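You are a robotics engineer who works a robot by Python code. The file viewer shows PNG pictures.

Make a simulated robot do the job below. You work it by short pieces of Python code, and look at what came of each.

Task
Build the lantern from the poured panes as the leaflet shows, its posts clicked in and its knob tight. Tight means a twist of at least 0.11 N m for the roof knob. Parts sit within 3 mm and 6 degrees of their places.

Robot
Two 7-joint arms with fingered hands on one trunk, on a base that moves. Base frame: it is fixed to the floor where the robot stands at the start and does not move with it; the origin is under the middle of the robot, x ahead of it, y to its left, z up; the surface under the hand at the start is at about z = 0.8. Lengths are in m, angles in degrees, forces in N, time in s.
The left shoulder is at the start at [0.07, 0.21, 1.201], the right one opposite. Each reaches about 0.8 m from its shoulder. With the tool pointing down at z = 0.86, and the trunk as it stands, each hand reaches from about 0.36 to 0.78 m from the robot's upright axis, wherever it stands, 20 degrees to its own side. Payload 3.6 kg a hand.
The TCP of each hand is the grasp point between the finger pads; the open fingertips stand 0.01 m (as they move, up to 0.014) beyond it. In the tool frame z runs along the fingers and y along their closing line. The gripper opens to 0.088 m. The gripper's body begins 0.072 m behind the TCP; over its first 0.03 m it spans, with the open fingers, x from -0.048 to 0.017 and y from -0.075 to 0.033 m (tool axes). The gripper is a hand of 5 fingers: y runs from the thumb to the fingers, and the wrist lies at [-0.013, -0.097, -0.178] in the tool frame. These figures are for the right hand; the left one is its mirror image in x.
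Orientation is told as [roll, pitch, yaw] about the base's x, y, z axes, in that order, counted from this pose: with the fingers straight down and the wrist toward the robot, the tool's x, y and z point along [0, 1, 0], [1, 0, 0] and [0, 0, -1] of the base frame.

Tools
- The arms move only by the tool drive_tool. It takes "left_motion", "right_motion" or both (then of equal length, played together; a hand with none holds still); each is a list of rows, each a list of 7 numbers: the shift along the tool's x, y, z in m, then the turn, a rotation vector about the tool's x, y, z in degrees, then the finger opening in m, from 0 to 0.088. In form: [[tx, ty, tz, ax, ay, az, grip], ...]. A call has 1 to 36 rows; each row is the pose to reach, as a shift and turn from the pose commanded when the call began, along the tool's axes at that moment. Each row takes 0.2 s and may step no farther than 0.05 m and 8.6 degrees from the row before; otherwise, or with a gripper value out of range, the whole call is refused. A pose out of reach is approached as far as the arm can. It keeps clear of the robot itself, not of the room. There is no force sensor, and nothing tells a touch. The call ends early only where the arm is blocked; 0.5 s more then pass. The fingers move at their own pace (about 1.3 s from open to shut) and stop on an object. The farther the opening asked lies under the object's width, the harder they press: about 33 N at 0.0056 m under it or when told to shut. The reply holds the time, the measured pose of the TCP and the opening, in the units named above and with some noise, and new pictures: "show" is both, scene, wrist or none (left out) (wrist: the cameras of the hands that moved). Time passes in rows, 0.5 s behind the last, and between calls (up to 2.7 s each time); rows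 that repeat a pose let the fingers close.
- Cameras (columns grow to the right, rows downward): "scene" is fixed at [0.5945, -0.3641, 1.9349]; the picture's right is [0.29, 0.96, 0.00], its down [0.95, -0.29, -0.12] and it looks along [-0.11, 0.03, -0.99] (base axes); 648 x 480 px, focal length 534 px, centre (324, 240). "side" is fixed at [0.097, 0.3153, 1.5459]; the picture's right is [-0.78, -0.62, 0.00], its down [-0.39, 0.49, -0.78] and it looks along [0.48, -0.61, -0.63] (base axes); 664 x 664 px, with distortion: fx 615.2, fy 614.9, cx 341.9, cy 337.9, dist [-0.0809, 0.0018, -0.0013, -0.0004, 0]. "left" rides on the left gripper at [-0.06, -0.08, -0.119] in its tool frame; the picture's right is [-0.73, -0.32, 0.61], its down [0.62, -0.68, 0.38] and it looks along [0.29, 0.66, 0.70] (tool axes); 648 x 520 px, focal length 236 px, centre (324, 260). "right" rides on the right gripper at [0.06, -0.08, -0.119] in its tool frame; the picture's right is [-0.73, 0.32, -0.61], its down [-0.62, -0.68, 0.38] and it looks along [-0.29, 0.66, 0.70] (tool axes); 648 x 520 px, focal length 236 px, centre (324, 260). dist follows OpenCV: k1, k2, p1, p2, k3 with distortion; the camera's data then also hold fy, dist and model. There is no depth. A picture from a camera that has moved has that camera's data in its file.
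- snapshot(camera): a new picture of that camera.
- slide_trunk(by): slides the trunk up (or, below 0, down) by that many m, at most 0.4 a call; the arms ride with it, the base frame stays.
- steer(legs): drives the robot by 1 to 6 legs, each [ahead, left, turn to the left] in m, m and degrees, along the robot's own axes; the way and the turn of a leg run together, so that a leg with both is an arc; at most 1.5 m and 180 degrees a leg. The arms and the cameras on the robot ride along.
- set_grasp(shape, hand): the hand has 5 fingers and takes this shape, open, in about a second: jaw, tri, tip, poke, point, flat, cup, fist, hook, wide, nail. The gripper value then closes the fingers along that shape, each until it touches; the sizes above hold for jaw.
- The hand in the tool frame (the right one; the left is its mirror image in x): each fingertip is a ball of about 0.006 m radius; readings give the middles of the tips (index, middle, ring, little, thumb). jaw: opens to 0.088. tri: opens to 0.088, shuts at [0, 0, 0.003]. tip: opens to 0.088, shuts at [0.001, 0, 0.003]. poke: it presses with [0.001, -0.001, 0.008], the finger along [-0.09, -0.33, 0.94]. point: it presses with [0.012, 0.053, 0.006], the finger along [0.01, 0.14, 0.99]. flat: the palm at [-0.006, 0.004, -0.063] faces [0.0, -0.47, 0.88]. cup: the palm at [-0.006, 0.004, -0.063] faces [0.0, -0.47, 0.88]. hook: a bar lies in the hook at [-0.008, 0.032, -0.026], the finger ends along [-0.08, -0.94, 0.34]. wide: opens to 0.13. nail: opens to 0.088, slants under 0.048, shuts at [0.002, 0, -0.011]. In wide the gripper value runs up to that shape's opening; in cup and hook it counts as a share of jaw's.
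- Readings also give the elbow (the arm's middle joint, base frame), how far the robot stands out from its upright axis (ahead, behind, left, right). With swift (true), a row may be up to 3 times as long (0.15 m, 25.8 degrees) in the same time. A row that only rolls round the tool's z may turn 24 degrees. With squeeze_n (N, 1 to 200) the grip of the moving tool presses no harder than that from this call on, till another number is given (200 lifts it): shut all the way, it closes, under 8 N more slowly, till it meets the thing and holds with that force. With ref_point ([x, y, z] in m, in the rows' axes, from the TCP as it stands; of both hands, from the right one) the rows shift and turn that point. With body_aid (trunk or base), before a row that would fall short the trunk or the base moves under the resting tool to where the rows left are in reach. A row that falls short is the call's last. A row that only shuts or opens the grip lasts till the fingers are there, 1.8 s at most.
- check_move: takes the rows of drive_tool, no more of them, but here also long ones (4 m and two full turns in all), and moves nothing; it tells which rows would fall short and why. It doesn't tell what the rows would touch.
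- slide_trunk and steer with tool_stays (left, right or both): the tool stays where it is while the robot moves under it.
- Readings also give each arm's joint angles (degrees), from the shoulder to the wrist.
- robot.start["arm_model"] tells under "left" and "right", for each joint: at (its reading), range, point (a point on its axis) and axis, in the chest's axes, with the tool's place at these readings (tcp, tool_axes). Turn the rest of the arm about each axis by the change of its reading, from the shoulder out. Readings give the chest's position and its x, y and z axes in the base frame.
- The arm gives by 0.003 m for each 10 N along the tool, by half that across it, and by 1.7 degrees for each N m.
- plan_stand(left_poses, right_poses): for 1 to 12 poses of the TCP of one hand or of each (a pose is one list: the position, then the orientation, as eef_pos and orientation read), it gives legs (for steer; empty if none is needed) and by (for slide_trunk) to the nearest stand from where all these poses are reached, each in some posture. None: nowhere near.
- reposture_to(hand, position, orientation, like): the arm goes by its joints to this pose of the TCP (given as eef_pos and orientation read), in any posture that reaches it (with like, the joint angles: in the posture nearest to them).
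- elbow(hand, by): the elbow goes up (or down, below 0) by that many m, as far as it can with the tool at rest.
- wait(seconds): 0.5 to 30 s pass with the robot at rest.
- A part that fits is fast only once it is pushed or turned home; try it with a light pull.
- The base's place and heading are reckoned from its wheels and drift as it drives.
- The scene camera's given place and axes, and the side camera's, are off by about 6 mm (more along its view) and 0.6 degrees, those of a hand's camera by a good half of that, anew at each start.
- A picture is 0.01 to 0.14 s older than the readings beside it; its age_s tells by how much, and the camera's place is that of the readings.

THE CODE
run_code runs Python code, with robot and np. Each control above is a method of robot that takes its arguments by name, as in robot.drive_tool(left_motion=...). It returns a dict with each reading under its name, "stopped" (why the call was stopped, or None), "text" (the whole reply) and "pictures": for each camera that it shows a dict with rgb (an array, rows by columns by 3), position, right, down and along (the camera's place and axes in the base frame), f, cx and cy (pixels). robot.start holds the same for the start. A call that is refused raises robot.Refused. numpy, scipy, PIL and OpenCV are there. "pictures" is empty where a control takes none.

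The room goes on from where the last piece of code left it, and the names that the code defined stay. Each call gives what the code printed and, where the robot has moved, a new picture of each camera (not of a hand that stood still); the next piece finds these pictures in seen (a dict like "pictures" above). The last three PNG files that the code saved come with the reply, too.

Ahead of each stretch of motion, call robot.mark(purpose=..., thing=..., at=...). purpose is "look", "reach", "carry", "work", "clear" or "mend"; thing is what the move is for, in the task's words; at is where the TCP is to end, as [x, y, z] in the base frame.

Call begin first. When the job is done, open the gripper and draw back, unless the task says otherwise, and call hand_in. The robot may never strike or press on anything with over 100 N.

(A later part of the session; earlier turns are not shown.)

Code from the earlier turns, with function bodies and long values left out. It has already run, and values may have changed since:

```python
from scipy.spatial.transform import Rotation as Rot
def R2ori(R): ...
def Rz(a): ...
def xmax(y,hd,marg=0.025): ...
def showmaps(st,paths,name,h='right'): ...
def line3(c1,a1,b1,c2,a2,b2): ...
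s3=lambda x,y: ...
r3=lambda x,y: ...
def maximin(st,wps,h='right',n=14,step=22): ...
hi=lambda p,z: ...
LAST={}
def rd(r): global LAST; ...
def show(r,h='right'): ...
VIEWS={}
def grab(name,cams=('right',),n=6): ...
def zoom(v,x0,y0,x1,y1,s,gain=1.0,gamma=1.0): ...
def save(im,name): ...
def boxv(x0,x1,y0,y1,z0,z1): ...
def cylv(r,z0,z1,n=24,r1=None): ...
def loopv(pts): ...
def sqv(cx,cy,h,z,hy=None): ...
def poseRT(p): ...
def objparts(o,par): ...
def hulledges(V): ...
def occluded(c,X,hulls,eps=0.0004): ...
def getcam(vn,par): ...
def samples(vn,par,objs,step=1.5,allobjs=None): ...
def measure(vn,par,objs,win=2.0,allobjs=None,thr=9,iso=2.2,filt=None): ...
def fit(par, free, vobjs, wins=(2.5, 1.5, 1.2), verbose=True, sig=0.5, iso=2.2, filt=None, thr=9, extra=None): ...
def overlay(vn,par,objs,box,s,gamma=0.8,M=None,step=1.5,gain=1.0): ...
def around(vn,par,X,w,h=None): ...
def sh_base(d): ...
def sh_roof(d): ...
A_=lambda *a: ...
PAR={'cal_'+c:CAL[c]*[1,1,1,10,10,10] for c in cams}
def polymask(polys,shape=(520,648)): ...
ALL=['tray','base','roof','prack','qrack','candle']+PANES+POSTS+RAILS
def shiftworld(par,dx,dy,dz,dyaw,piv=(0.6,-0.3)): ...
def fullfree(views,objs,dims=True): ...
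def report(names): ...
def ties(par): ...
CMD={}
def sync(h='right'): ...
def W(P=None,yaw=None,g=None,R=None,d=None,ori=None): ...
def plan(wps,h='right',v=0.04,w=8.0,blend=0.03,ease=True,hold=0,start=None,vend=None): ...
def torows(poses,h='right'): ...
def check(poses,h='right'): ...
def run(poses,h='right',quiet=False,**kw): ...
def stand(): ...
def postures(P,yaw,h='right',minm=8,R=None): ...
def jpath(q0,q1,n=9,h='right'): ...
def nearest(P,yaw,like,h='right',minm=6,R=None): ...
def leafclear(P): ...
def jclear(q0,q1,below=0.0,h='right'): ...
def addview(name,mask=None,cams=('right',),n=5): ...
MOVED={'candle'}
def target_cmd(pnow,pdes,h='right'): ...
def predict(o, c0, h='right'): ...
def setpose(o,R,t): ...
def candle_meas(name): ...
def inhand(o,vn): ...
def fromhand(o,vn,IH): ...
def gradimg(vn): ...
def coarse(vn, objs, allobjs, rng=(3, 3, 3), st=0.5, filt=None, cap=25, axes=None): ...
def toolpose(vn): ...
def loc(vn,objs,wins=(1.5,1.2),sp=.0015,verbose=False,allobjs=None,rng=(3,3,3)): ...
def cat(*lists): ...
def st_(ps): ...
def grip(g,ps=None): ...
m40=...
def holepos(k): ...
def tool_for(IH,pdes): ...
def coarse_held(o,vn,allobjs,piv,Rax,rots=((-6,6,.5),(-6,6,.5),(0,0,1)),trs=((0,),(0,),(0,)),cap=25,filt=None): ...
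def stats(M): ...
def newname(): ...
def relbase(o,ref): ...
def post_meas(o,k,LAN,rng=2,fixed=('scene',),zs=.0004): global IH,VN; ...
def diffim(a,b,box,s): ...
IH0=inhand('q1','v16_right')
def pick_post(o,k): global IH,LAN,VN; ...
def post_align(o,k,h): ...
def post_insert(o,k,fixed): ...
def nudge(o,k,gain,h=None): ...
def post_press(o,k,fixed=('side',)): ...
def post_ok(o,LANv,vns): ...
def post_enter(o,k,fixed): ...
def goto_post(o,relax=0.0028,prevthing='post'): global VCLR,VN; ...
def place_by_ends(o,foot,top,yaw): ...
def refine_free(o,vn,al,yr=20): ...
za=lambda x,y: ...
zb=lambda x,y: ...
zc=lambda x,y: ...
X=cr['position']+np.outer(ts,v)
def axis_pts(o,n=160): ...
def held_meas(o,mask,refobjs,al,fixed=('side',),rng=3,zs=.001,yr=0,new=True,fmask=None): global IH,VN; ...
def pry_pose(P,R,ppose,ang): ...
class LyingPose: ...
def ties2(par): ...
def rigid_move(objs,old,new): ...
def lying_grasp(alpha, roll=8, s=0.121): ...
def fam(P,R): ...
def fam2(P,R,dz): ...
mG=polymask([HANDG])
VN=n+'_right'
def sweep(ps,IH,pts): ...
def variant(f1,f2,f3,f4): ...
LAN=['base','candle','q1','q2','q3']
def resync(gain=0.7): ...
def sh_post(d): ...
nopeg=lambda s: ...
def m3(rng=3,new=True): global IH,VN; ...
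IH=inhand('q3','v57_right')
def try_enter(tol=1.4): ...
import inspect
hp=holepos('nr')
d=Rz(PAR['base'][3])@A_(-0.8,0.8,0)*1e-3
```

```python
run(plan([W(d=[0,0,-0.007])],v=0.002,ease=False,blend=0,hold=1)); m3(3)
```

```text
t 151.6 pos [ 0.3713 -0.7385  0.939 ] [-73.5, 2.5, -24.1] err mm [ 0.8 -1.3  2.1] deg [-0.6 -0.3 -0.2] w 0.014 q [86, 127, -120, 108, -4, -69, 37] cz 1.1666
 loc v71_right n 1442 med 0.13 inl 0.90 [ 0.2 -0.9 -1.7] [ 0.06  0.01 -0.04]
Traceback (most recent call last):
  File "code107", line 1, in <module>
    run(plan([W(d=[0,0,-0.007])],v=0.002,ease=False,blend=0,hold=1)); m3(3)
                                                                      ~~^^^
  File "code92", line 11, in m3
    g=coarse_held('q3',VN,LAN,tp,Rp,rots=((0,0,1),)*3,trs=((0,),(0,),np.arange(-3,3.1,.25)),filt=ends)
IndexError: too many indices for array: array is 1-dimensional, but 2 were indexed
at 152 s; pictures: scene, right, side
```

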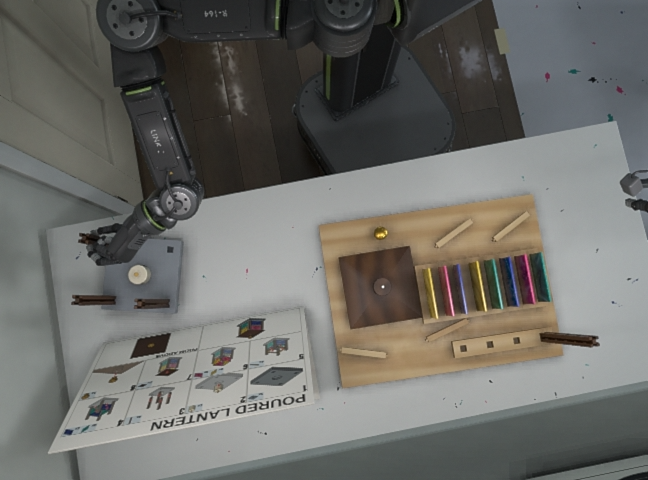

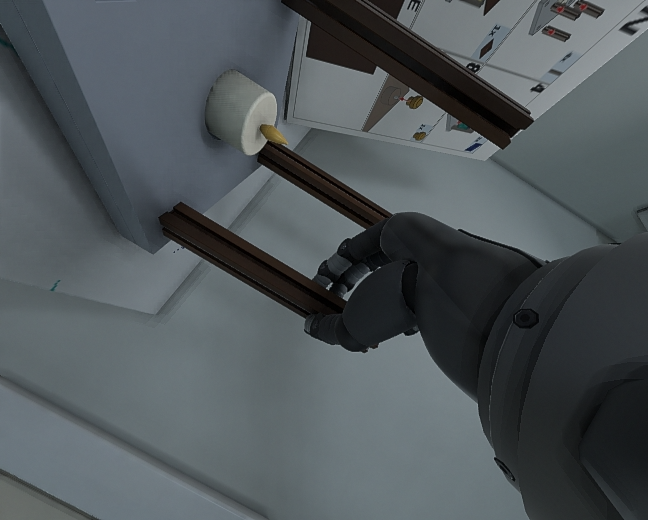

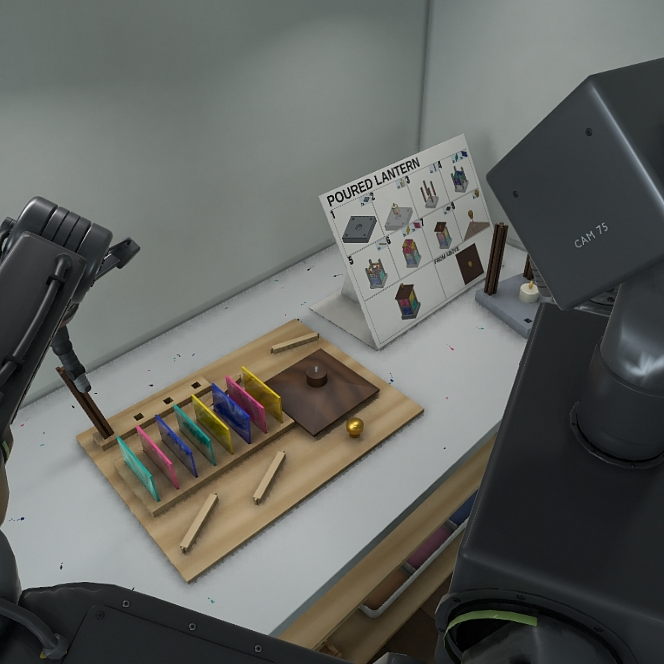

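```python
def m3h(new=True,z0=0.001):
    global VN,IH
    if new:
        n=newname(); addview(n,mG,('right',),n=4); VN=n+'_right'
    PAR['q3']=A_(hp[0],hp[1],hp[2]+z0,PAR['base'][3]+90*round((PAR['q3'][3]-PAR['base'][3])/90),0,0)
    loc(VN,['base','q1','q2'],allobjs=LAN)
    Rp,tp=poseRT(PAR['q3']); coarse_held('q3',VN,LAN,tp,Rp,rots=((-2,2,.25),(-2,2,.25),(0,0,1)))
    M,SD=fit(PAR,{'q3':(range(6),None,[.001,.001,.003,2,1,1])},{VN:(['q3'],LAN)},wins=(2,1.5,1.2),verbose=False,filt=nopeg,thr=5); IH=inhand('q3',VN)
    print('  ',*relbase('q3',hp),np.round(IH[1]*1000,1),stats(M))
m3h(False)
ims=[]
for vn in ['v70_right',VN]:
    box=around(vn,PAR,hp,50)
    ims.append(np.vstack([zoom(VIEWS[vn],*box,10,1.6,0.7),overlay(vn,PAR,LAN,box,10,0.7,gain=1.6)]))
save(np.hstack(ims),'a.png')
```

```text
loc v71_right n 1437 med 0.13 inl 0.89 [ 0.2 -0.9 -1.7] [ 0.06  0.01 -0.04]
   [-0.07 -0.23  0.37] yaw -0.0 lean(top toward x,y) [-0.37  0.95] [107.8   3.1  35.3] {'v71_right': (590, 0.11, 0.92)}
at 152 s; pictures: a.png
```

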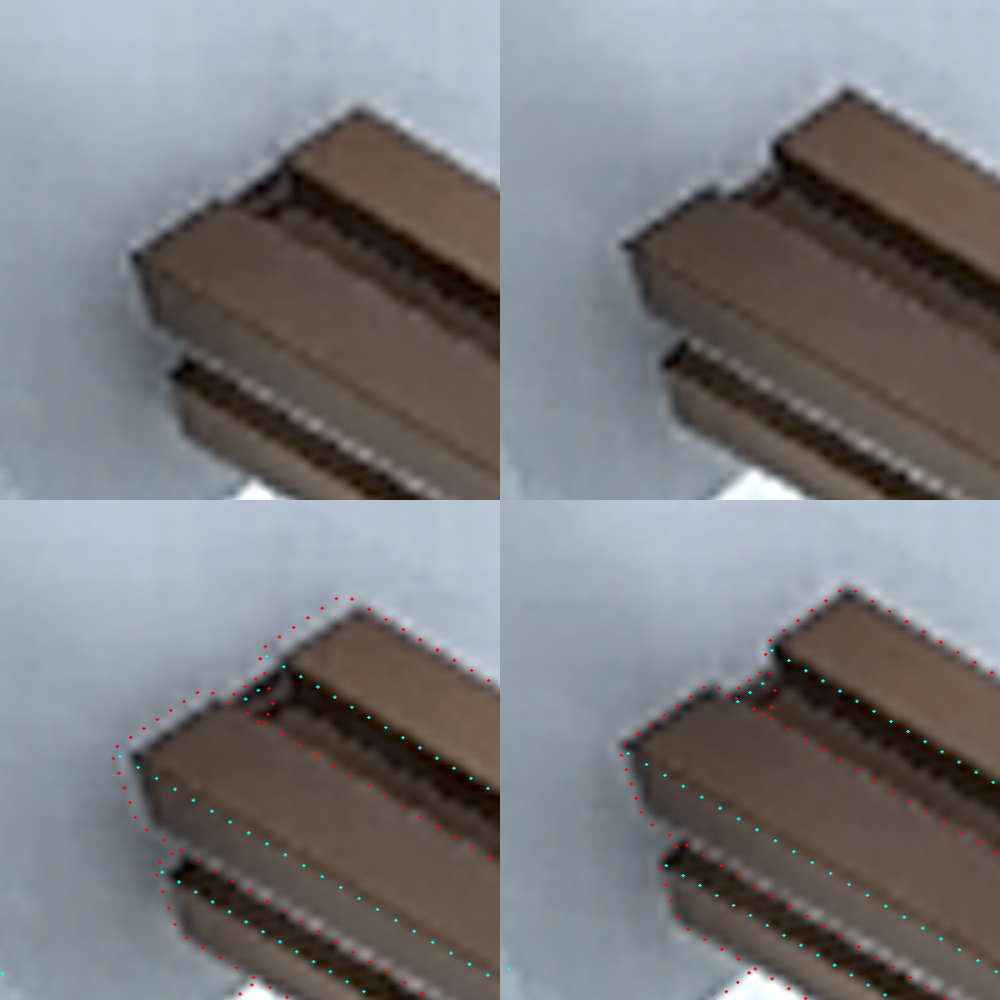

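```python
d=Rz(PAR['base'][3])@A_(0.5,-1.2,0)*1e-3
run(plan([W(d=d+[0,0,0.0105])],v=0.003,ease=False,blend=0,hold=1)); m3h()
print(np.round((toolpose(VN)[0]-CMD['right']['P'])*1000,1))
ims=[]
for vn in ['v71_right',VN]:
    box=around(vn,PAR,hp,50)
    ims.append(np.vstack([zoom(VIEWS[vn],*box,10,1.6,0.7),overlay(vn,PAR,LAN,box,10,0.7,gain=1.6)]))
save(np.hstack(ims),'a.png')
```

```text
t 153.3 pos [ 0.3704 -0.7388  0.9466] [-73.1, 2.8, -24.0] err mm [-0.2 -0.3 -0.8] deg [-0.1 -0.2 -0.2] w 0.0133 q [85, 128, -118, 109, -3, -69, 35] cz 1.165
 loc v72_right n 1438 med 0.13 inl 0.90 [ 0.5 -1.  -0.6] [-0.08 -0.03 -0.03]
   [-0.15 -0.05  0.53] yaw -0.2 lean(top toward x,y) [-0.32  0.77] [114.4   4.   36.5] {'v72_right': (611, 0.13, 0.91)}
[-0.   0.4 -2.5]
at 153 s; pictures: scene, right, side, a.png
```

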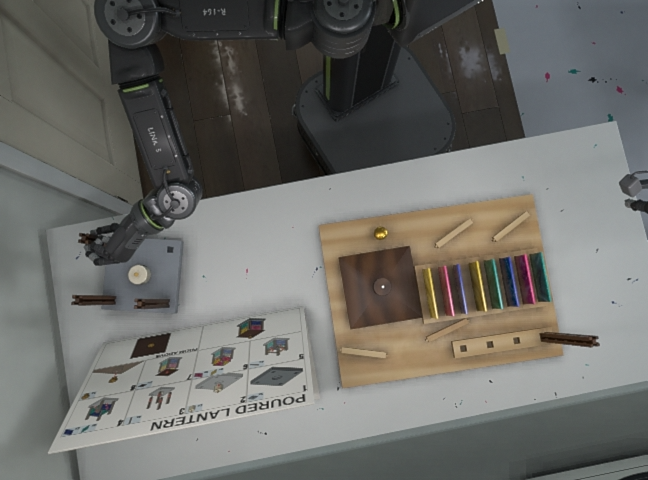

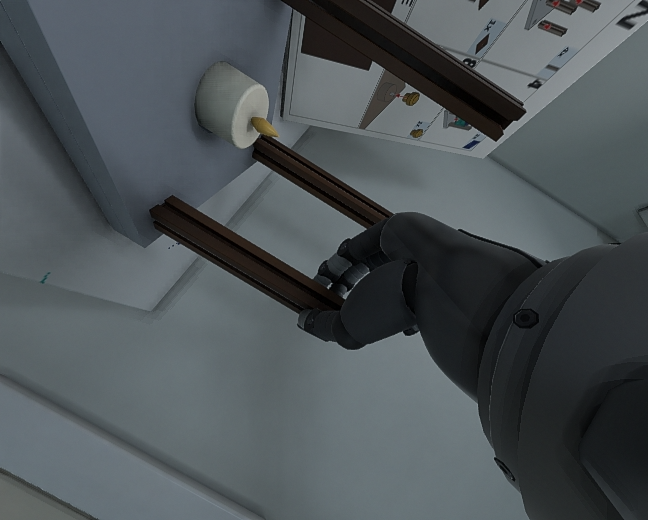

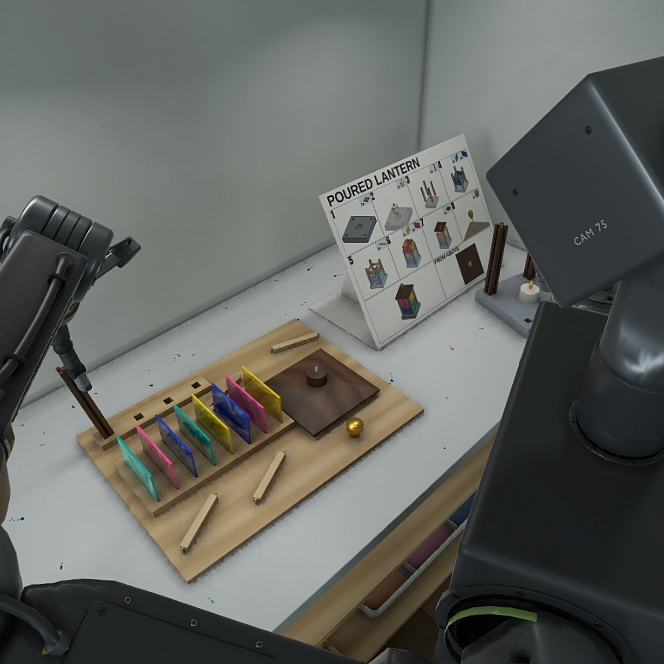

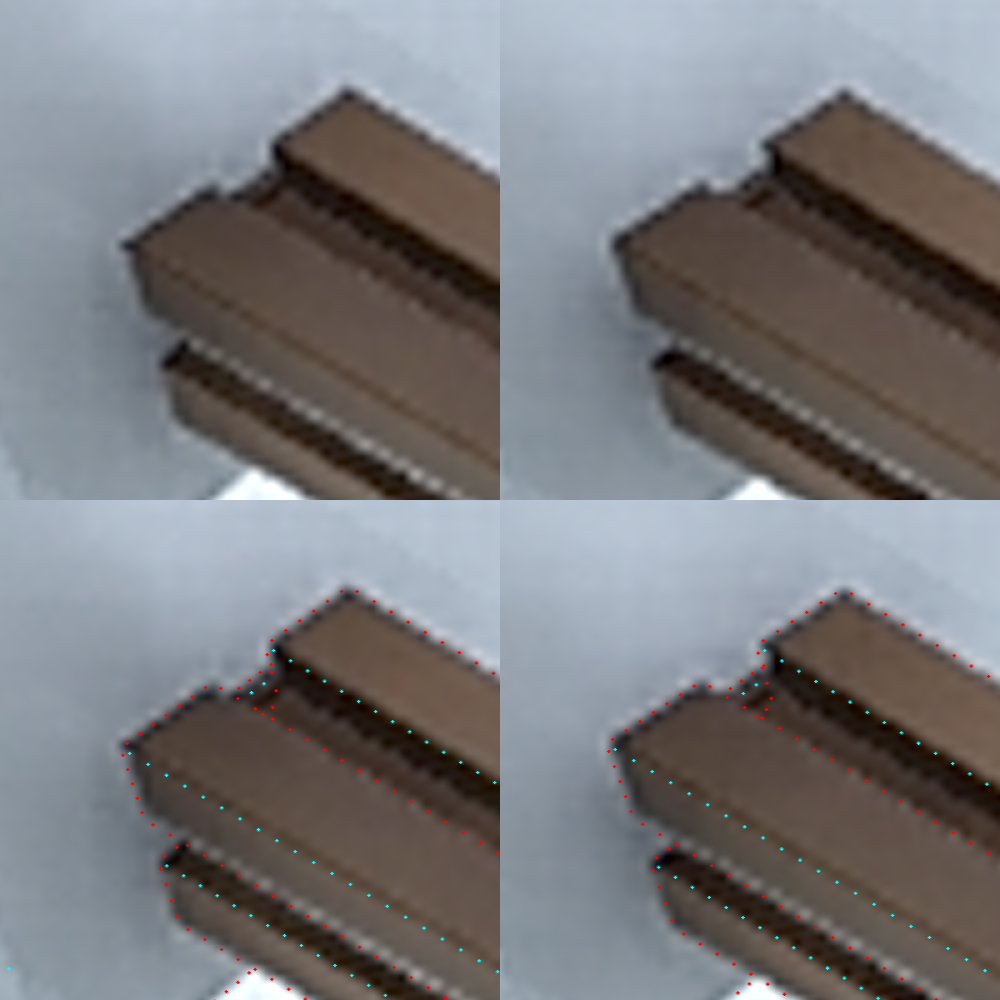

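```python
for o in ['q1','q2','q3']: print(o,relbase(o,holepos({'q1':'fr','q2':'fl','q3':'nr'}[o])))
robot.mark(purpose='clear',thing='post',at=list(CMD['right']['P']+[0.02,0.04,0.04]))
p1=plan([W(d=[0,0,-0.0025])],v=0.003,ease=False); p1+=grip(0.048,p1)
run(p1,squeeze_n=200)
n=newname(); addview(n,mG|m40,('right',),n=4); VN=n+'_right'; m3h(False)
save(overlay(VN,PAR,LAN,(100,0,500,400),3),'a.png')
```

```text
q1 (array([-0.22, -0.2 ,  0.65]), 'yaw -0.8', 'lean(top toward x,y)', array([0.06, 0.02]))
q2 (array([ 0.35, -0.21,  0.39]), 'yaw 0.3', 'lean(top toward x,y)', array([0.09, 0.01]))
q3 (array([-0.15, -0.05,  0.53]), 'yaw -0.2', 'lean(top toward x,y)', array([-0.32,  0.77]))
t 155.5 pos [ 0.3696 -0.7399  0.9445] [-73.3, 2.7, -24.1] err mm [-1.  -1.4 -0.4] deg [-0.3 -0.2 -0.3] w 0.0488 q [86, 127, -118, 108, -3, -69, 35] cz 1.1657
 loc v73_right n 1441 med 0.14 inl 0.89 [-0.1 -0.7 -1.7] [0.   0.06 0.  ]
   [-0.17 -0.03  0.47] yaw -0.0 lean(top toward x,y) [-0.35  0.76] [114.2   3.3  35.9] {'v73_right': (605, 0.11, 0.92)}
at 156 s; pictures: scene, right, side, a.png
```

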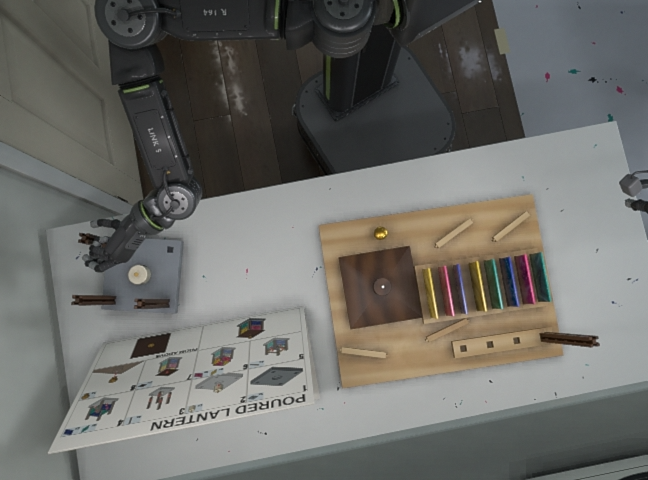

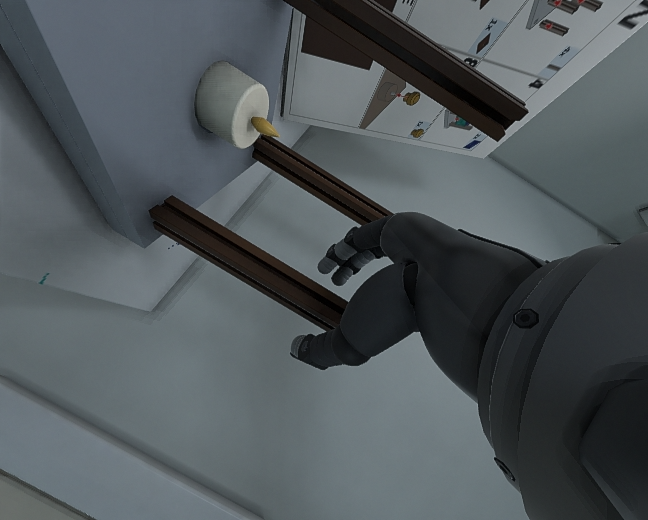

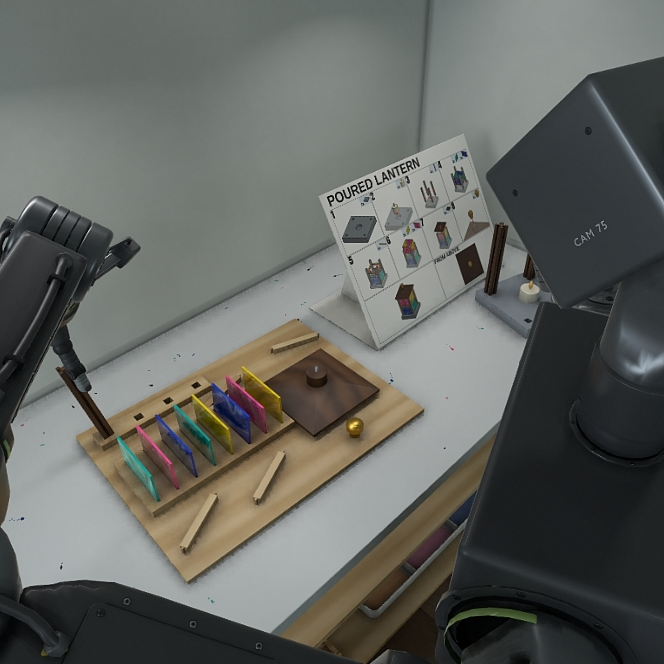

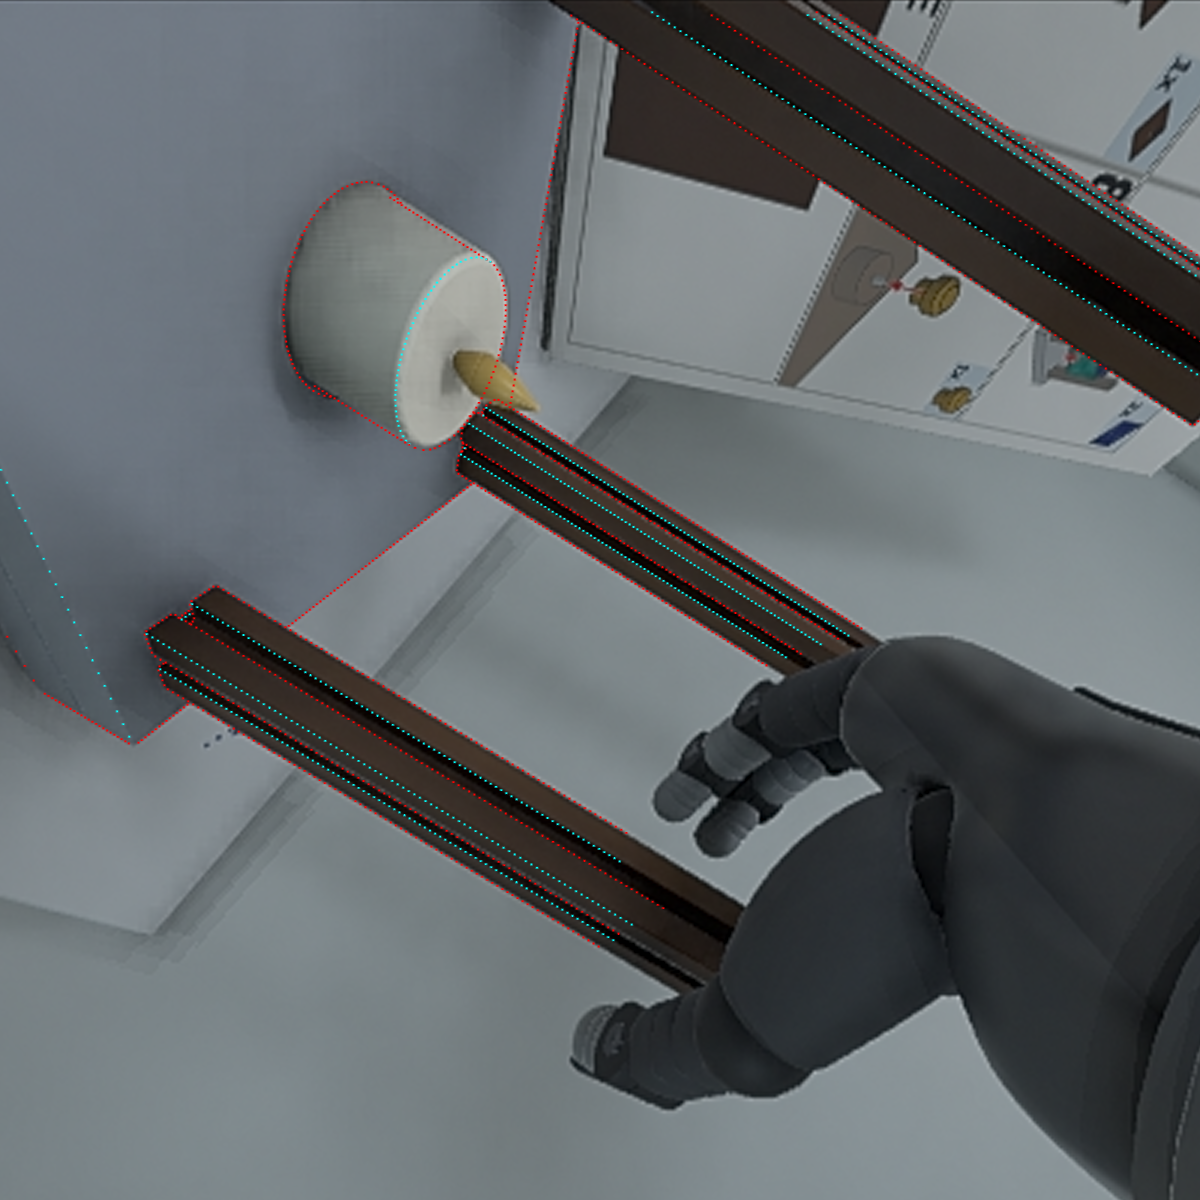

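```python
robot.mark(purpose='clear',thing='post',at=list(CMD['right']['P']+[0,0,0.09]))
r=rd(robot.slide_trunk(by=0.09)); show(r); sync('right')
n=newname(); addview(n,mG|m40,('right','scene','side'),n=4); VN=n+'_right'; VA=n
loc(VN,['base','q1','q2'],allobjs=LAN,rng=(4,4,4))
print(np.round((toolpose(VN)[0]-CMD['right']['P'])*1000,1))
M,SD=fit(PAR,{'q3':(range(6),None,[.001,.001,.003,2,1,1])},{v:(['q3'],LAN) for v in [VN,'v73_right']},wins=(2,1.5,1.2),verbose=False,filt=nopeg,thr=5); print(relbase('q3',hp),stats(M),SD)
save(overlay(VN,PAR,LAN,(0,0,500,400),3),'a.png')
P4,R4=tool_for(IH0,PAR['q4']); print(P4,R2ori(R4),IH0, LAST['left_eef_pos'])
```

```text
t 157.4 stop None right [ 0.3697 -0.7386  1.0354] [-73.3, 2.7, -24.1] w 0.0488 q [86.1, 127.6, -117.8, 108.6, -2.7, -68.9, 34.9] chestz 1.2554
 loc v74_right n 1156 med 0.15 inl 0.96 [-0.6 -0.6 -0.4] [ 0.07 -0.07 -0.02]
[ 1.8  0.3 -1.4]
(array([-0.31,  0.24,  0.71]), 'yaw -0.2', 'lean(top toward x,y)', array([-0.12,  0.33])) {'v74_right': (900, 0.13, 0.88), 'v73_right': (622, 0.13, 0.91)} {'q3': array([0.    , 0.0001, 0.0001, 0.1419, 0.1139, 0.0584])}
[0.8099 0.0655 0.9585] [-9.6842  0.4647 -8.6046] (array([[-0.0179,  0.9998, -0.0029],
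       [ 0.9994,  0.0179,  0.0308],
       [ 0.0308, -0.0024, -0.9995]]), array([ 0.0004, -0.0086,  0.138 ])) [0.6379, 0.1417, 1.2061]
at 157 s; pictures: scene, right, left, side, a.png
```

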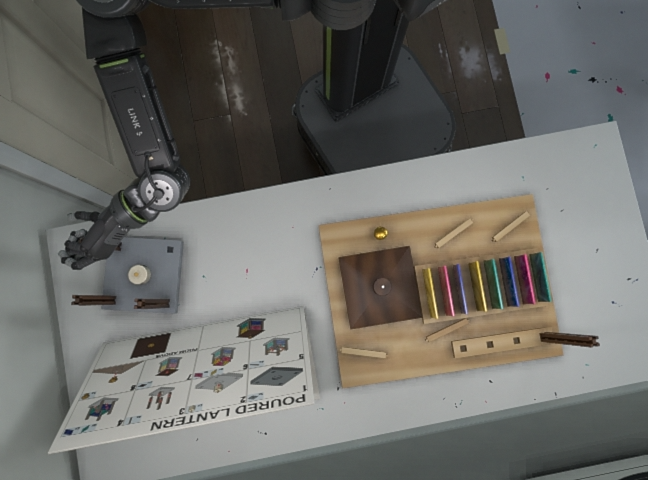

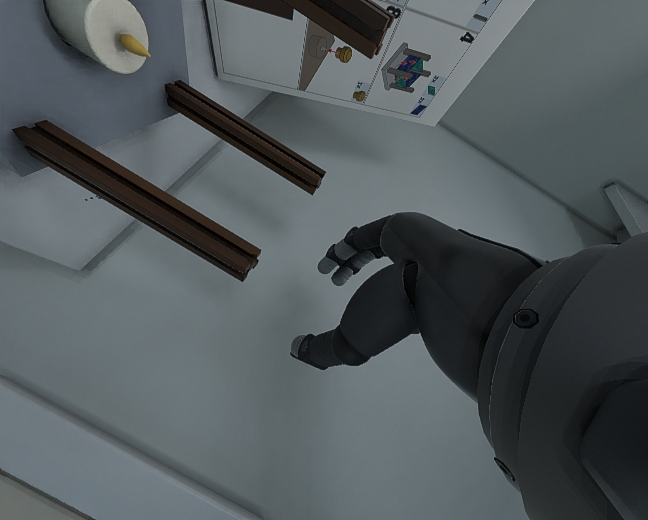

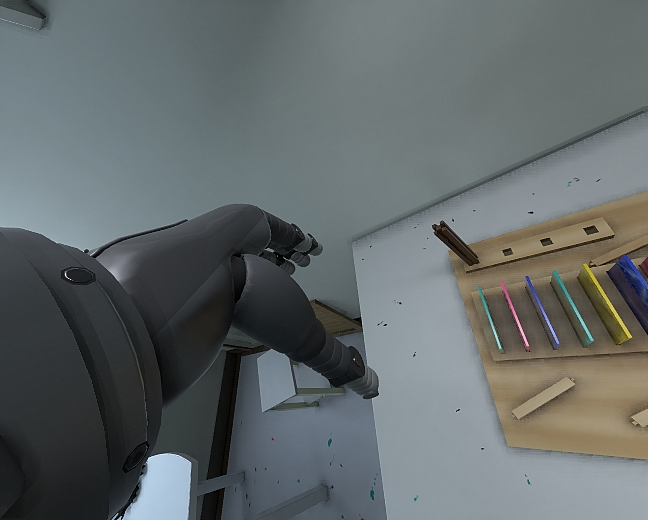

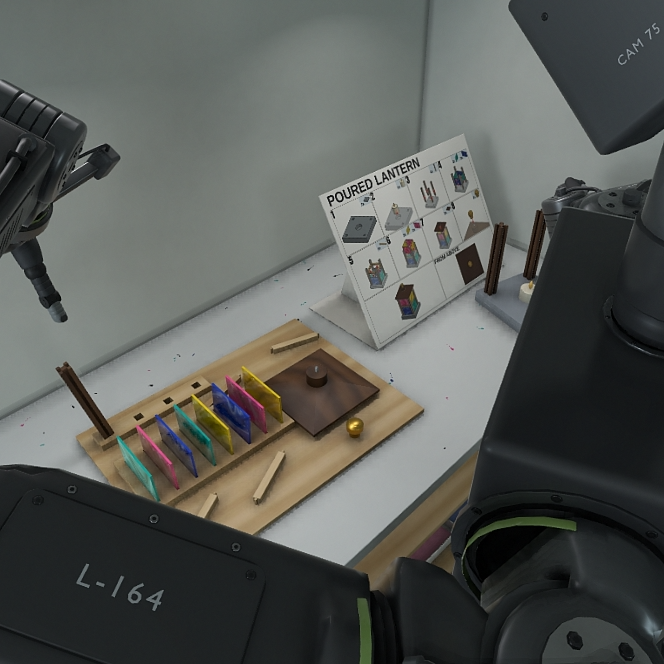

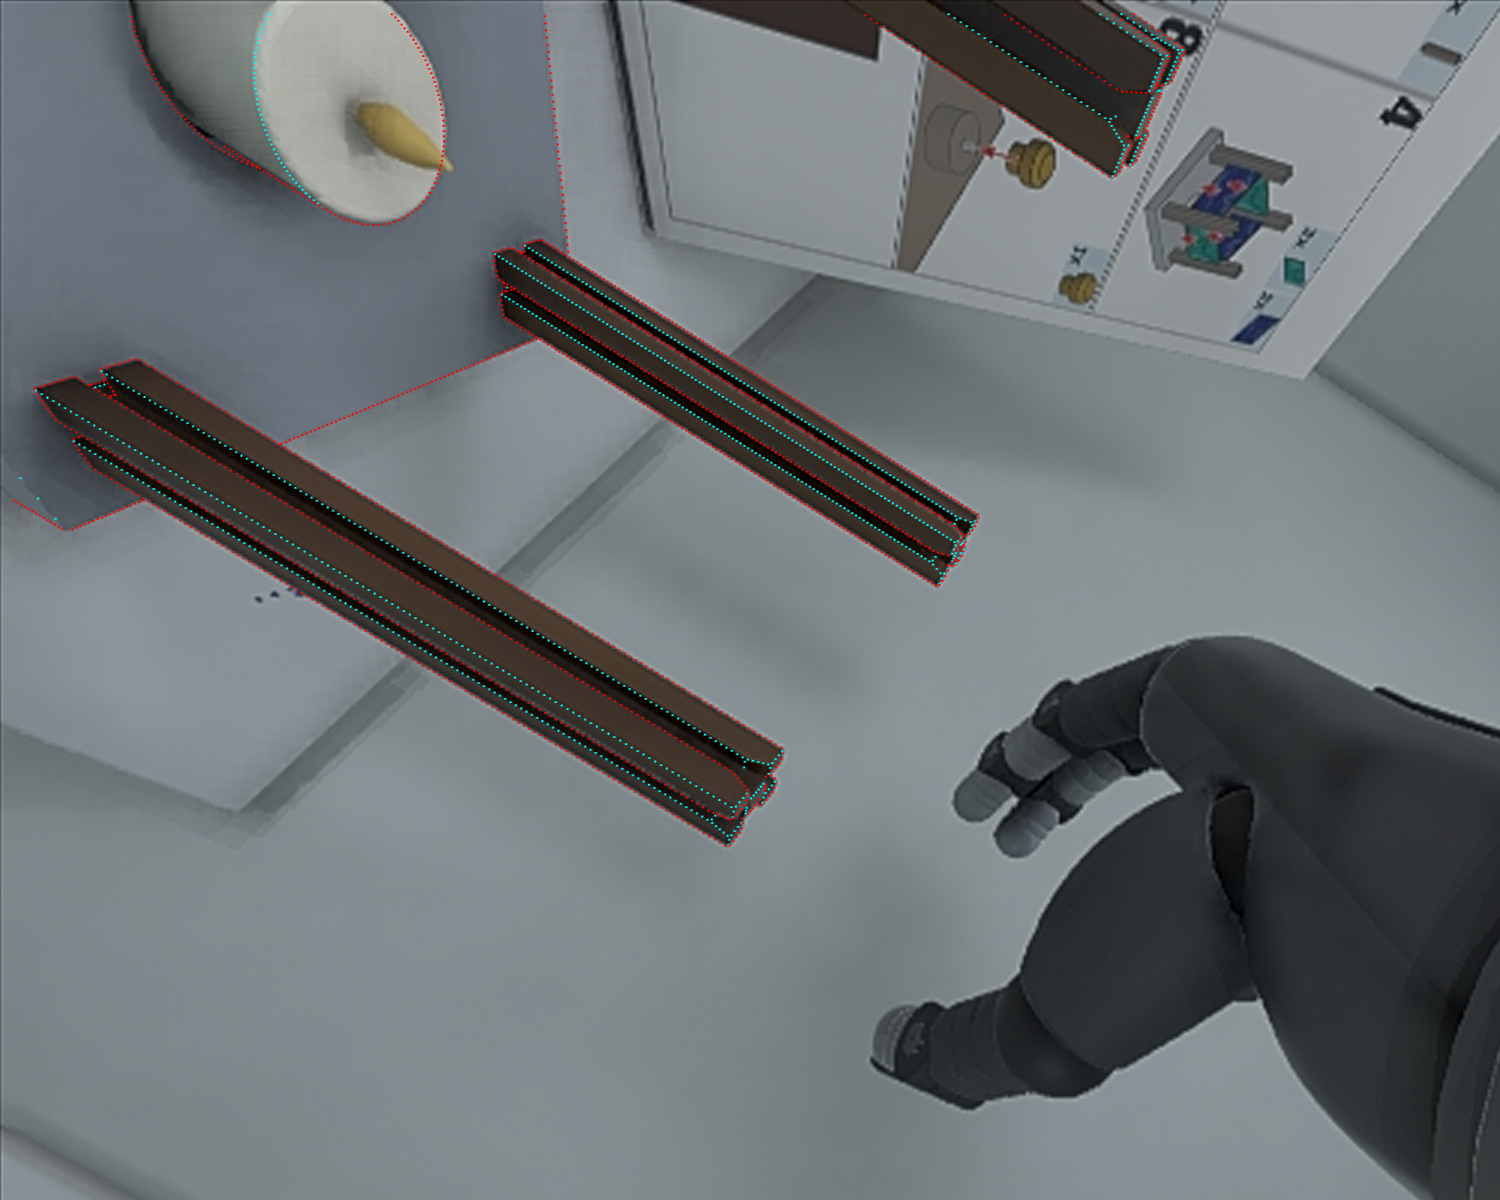

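```python
Pp,Rp=poseRT(PAR['q4'])[::-1]; ax4=Rp[:,2]
Ph=P4+ax4*0.047
p2=plan([W([0.42,-0.62,1.04],ori=(-48,2,-21)),W([0.545,-0.44,1.03],ori=(-16,0,-13)),W([0.70,-0.20,1.03],ori=(-9.7,0.5,-8.6)),W(Ph,R=R4,g=0.04)])
txt=check(p2+plan([W(P4)],start=st_(p2))); print(len(p2),txt)
print(min(leafclear(p[0]) for p in p2))
```

```text
25 right hand would fall short: row 24, 25, 26, 27 (row 24: the arm is stretched; short by 0.007 m and 0.0 degrees; no clear posture reaches the last pose from here; it does with the base 0.1 m ahead and 0.0 to the left; it does with the tool turned by [18.0, -24.0, 3.0] degrees about the base axes; with body_aid the robot looks for a place from which the rows are in reach)
right fingertips at the last pose, as now bent (base frame): [[0.839, 0.069, 0.953], [0.837, 0.054, 0.957], [0.801, 0.054, 1.009], [0.799, 0.045, 1.015], [0.777, 0.07, 0.957]]
0.12748132792766698
at 157 s; pictures: scene, side
```

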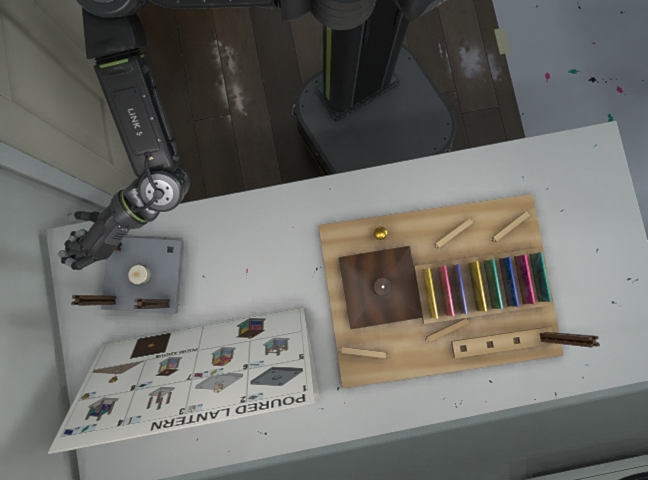

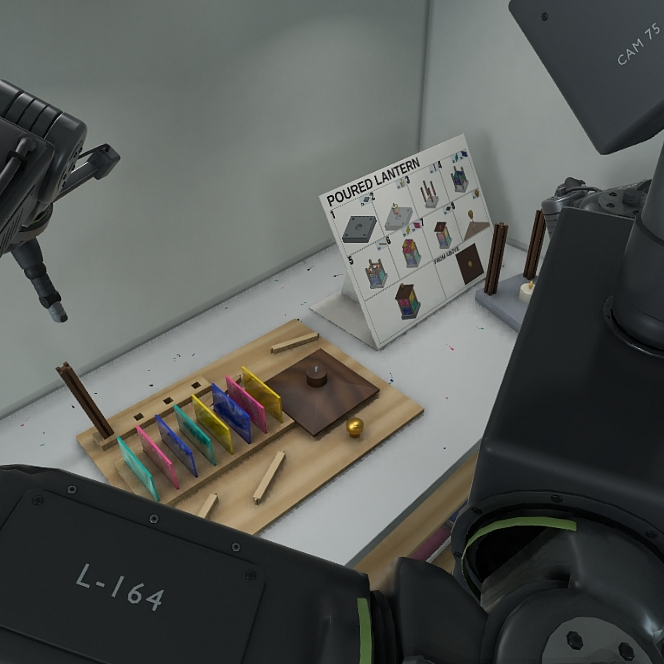

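```python
for rot in (5,8,10,13,16):
    Rg=Rot.from_rotvec(R4[:,1]*np.radians(rot)).as_matrix()@R4
    Ph=P4+ax4*0.047
    p2=plan([W([0.42,-0.62,1.04],ori=(-48,2,-21)),W([0.545,-0.44,1.03],ori=(-14,0,-13)),W([0.70,-0.20,1.03],R=Rg),W(Ph,R=Rg,g=0.04)])
    txt=check(p2+plan([W(P4)],start=st_(p2))); print(rot,np.round(R2ori(Rg),1),len(p2),txt[:150].split('\n')[0])
```

```text
5 [-4.7  0.5 -8.6] 25 right hand would fall short: row 25, 26, 27 (row 25: the arm is stretched; short by 0.006 m and 0.0 degrees; the last pose is in reach with the trunk 
8 [-1.7  0.5 -8.6] 25 every row is in reach
10 [ 0.3  0.5 -8.6] 25 every row is in reach
13 [ 3.3  0.5 -8.6] 25 every row is in reach
16 [ 6.3  0.5 -8.6] 25 every row is in reach
at 157 s; pictures: scene, side
```

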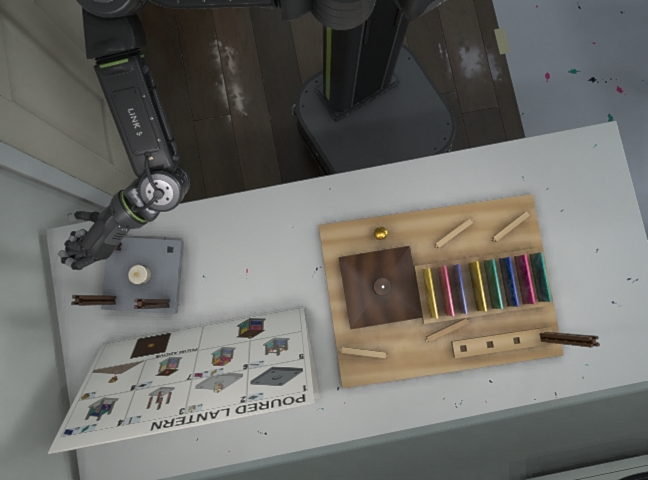

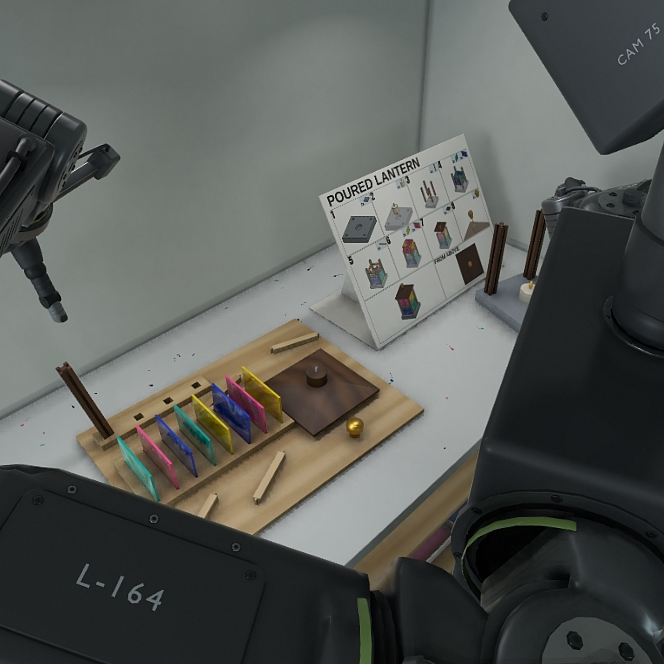

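```python
Rg=Rot.from_rotvec(R4[:,1]*np.radians(10)).as_matrix()@R4
IH4=(Rg.T@poseRT(PAR['q4'])[0],Rg.T@(PAR['q4'][:3]-P4))
hq=holepos('nl'); Pd,Rd=tool_for(IH4,A_(hq[0],hq[1],hq[2]+0.019,PAR['base'][3],0,0)); print(Pd,R2ori(Rd))
p2=plan([W([0.42,-0.62,1.04],ori=(-48,2,-21)),W([0.545,-0.44,1.03],ori=(-14,0,-13)),W([0.70,-0.20,1.03],R=Rg),W(P4+[0,0.003,0.047],R=Rg,g=0.04)])
robot.mark(purpose='reach',thing='post',at=list(P4))
run(p2); n=newname(); addview(n,m40,('right','scene','side'),n=4); VN=n+'_right'
TR=[x for x in ALL if x not in MOVED and x not in('base','q3')]
loc(VN,[x for x in TR if x!='q4'],allobjs=TR)
old=PAR['q4'].copy()
M,SD=fit(PAR,{'q4':(range(6),None,[.001,.001,.001,3,2,2])},{VN:(['q4'],TR)},verbose=False); print(old,PAR['q4'],stats(M),'tool-cmd',np.round((toolpose(VN)[0]-CMD['right']['P'])*1000,1))
save(overlay(VN,PAR,TR,(100,100,500,450),3),'a.png')
```

```text
[ 0.4102 -0.6371  0.9815] [  9.8315  -1.7636 -19.0317]
t 163.9 pos [0.8108 0.0696 1.006 ] [0.5, 0.5, -8.5] err mm [0.9 1.1 0.5] deg [0.2 0.  0.1] w 0.0411 q [85, 2, -95, 34, 58, -64, 65] cz 1.2527
 loc v75_right n 1233 med 0.12 inl 0.91 [-0.4 -0.2 -0. ] [-0.04  0.01  0.05]
[ 0.7969  0.0444  0.8224 -9.7408 -9.5559  2.043 ] [  0.7963   0.0442   0.8225 -12.7082  -9.6119   1.694 ] {'v75_right': (159, 0.39, 0.62)} tool-cmd [0.2 0.8 0.2]
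at 164 s; pictures: scene, right, side, a.png
```

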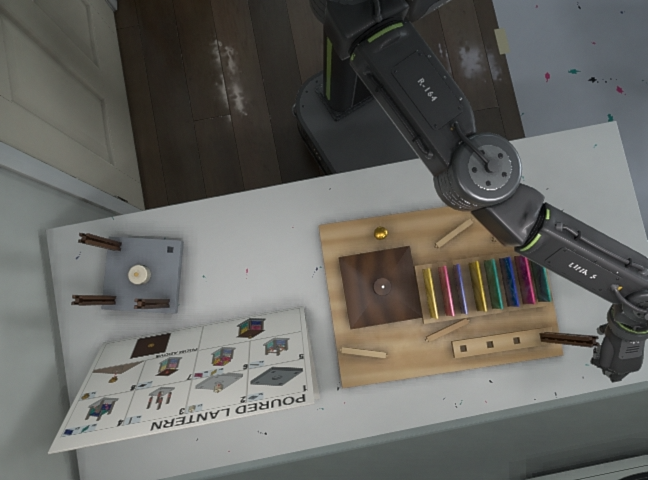

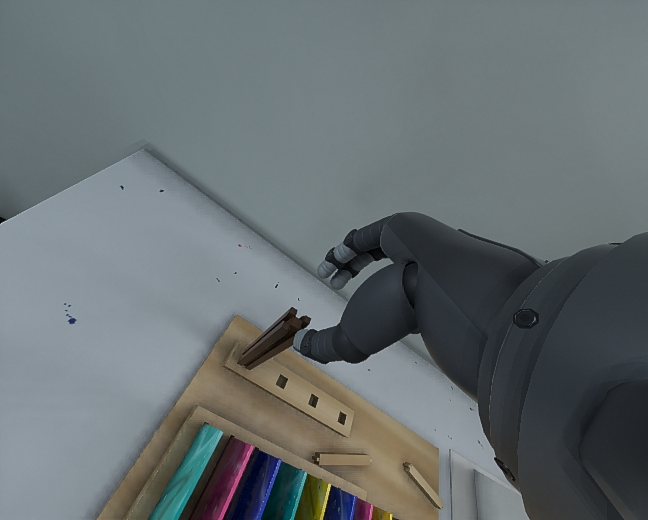

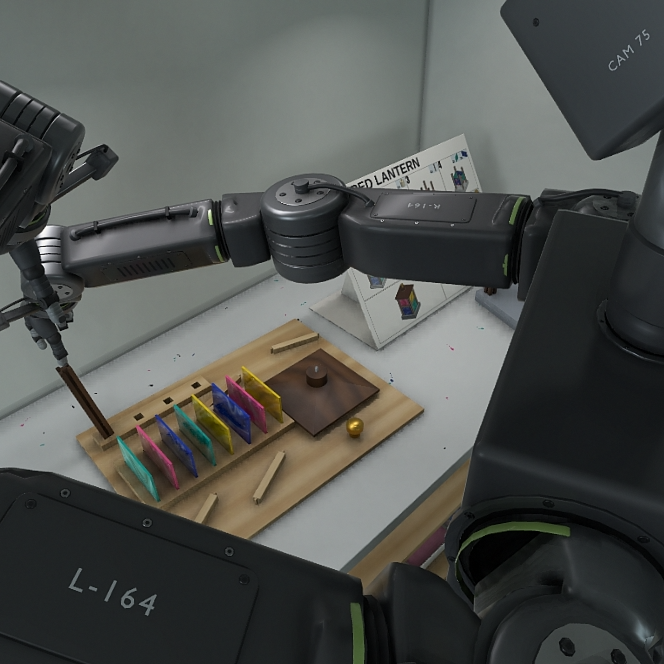

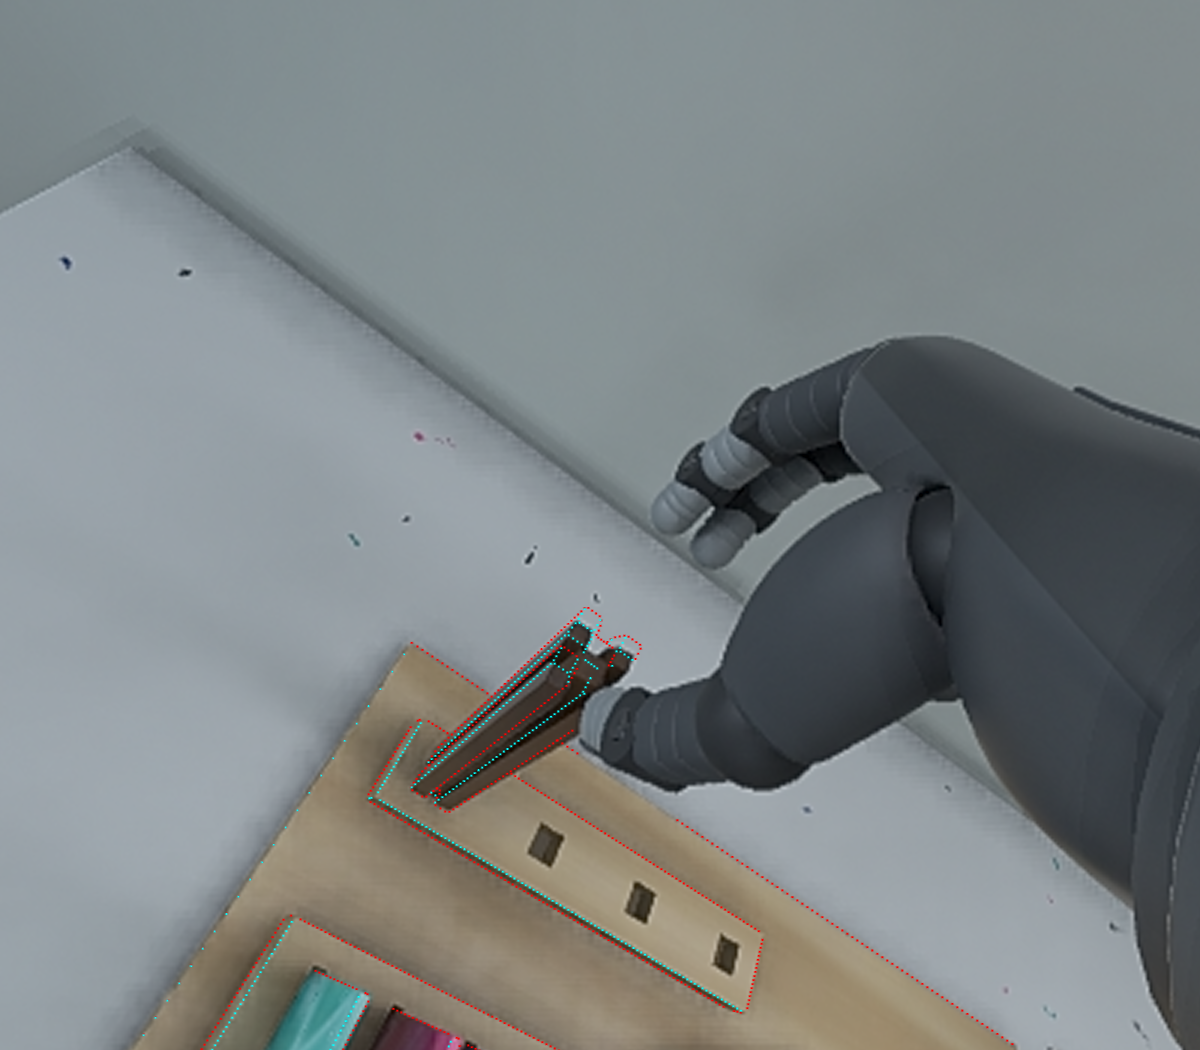

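```python
PAR['q4']=old.copy(); Rp,tp=poseRT(PAR['q4'])
print(coarse_held('q4',VN,TR,tp,Rp,rots=((-4,4,.25),(-4,4,.25),(-6,6,3))))
n=VN[:-6]
for c in ('scene','side'):
    v=n+'_'+c; PAR['v_'+v]=PAR['v_v13_'+c].copy(); VIEWS[v]['mask']=None
VIEWS[n+'_side']['mask']=polymask([(0,0),(664,0),(664,290),(120,300),(90,362),(0,370)],VIEWS[n+'_side']['f32'].shape[:2]) if 'shape' in inspect.signature(polymask).parameters else None
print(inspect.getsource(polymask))
M,SD=fit(PAR,{'q4':(range(6),None,[.001,.001,.001,3,2,2])},{VN:(['q4'],TR)},wins=(1.5,1.2),verbose=False,thr=5); print(PAR['q4'],stats(M))
M,SD=fit(PAR,{'q4':(range(6),None,[.001,.001,.001,3,2,2])},{v:(['q4'],TR) for v in (VN,n+'_scene',n+'_side')},wins=(1.5,1.2),verbose=False,thr=5); print(PAR['q4'],stats(M))
X=PAR['q4'][:3]+poseRT(PAR['q4'])[0][:,2]*0.09
save(np.hstack([overlay(v,PAR,TR,around(v,PAR,X,100),5) for v in (VN,n+'_scene',n+'_side')]),'a.png')
```

```text
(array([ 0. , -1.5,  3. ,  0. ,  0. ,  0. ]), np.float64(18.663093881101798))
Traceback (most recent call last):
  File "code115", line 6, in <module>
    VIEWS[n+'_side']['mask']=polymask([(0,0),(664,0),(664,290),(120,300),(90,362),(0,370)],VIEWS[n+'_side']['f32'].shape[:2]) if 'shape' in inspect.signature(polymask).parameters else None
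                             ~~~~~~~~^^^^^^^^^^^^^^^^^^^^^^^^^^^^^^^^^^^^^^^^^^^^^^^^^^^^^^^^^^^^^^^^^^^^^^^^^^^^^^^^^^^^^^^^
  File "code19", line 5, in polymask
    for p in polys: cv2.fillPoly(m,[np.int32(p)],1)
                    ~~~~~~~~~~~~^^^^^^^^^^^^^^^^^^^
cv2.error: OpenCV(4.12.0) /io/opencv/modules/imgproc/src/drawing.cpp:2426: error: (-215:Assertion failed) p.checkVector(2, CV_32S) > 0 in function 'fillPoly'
at 164 s; pictures: none, as the robot has not moved
```

```python
VIEWS[n+'_side']['mask']=None
M,SD=fit(PAR,{'q4':(range(6),None,[.001,.001,.001,3,2,2])},{VN:(['q4'],TR)},wins=(1.5,1.2),verbose=False,thr=5); print(PAR['q4'],stats(M))
M,SD=fit(PAR,{'q4':(range(6),None,[.001,.001,.001,3,2,2])},{v:(['q4'],TR) for v in (VN,n+'_scene',n+'_side')},wins=(1.5,1.2),verbose=False,thr=5); print(PAR['q4'],stats(M))
X=PAR['q4'][:3]+poseRT(PAR['q4'])[0][:,2]*0.09
save(np.hstack([overlay(v,PAR,TR,around(v,PAR,X,100),5) for v in (VN,n+'_scene',n+'_side')]),'a.png')
```

```text
[ 0.7968  0.0445  0.8225 -8.94   -9.4427  0.532 ] {'v75_right': (297, 0.09, 0.96)}
[ 0.7968  0.0442  0.822  -9.3643 -9.4561  0.5353] {'v75_right': (298, 0.12, 0.96), 'v75_scene': (111, 0.18, 0.93), 'v75_side': (403, 0.12, 0.98)}
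at 164 s; pictures: a.png
```

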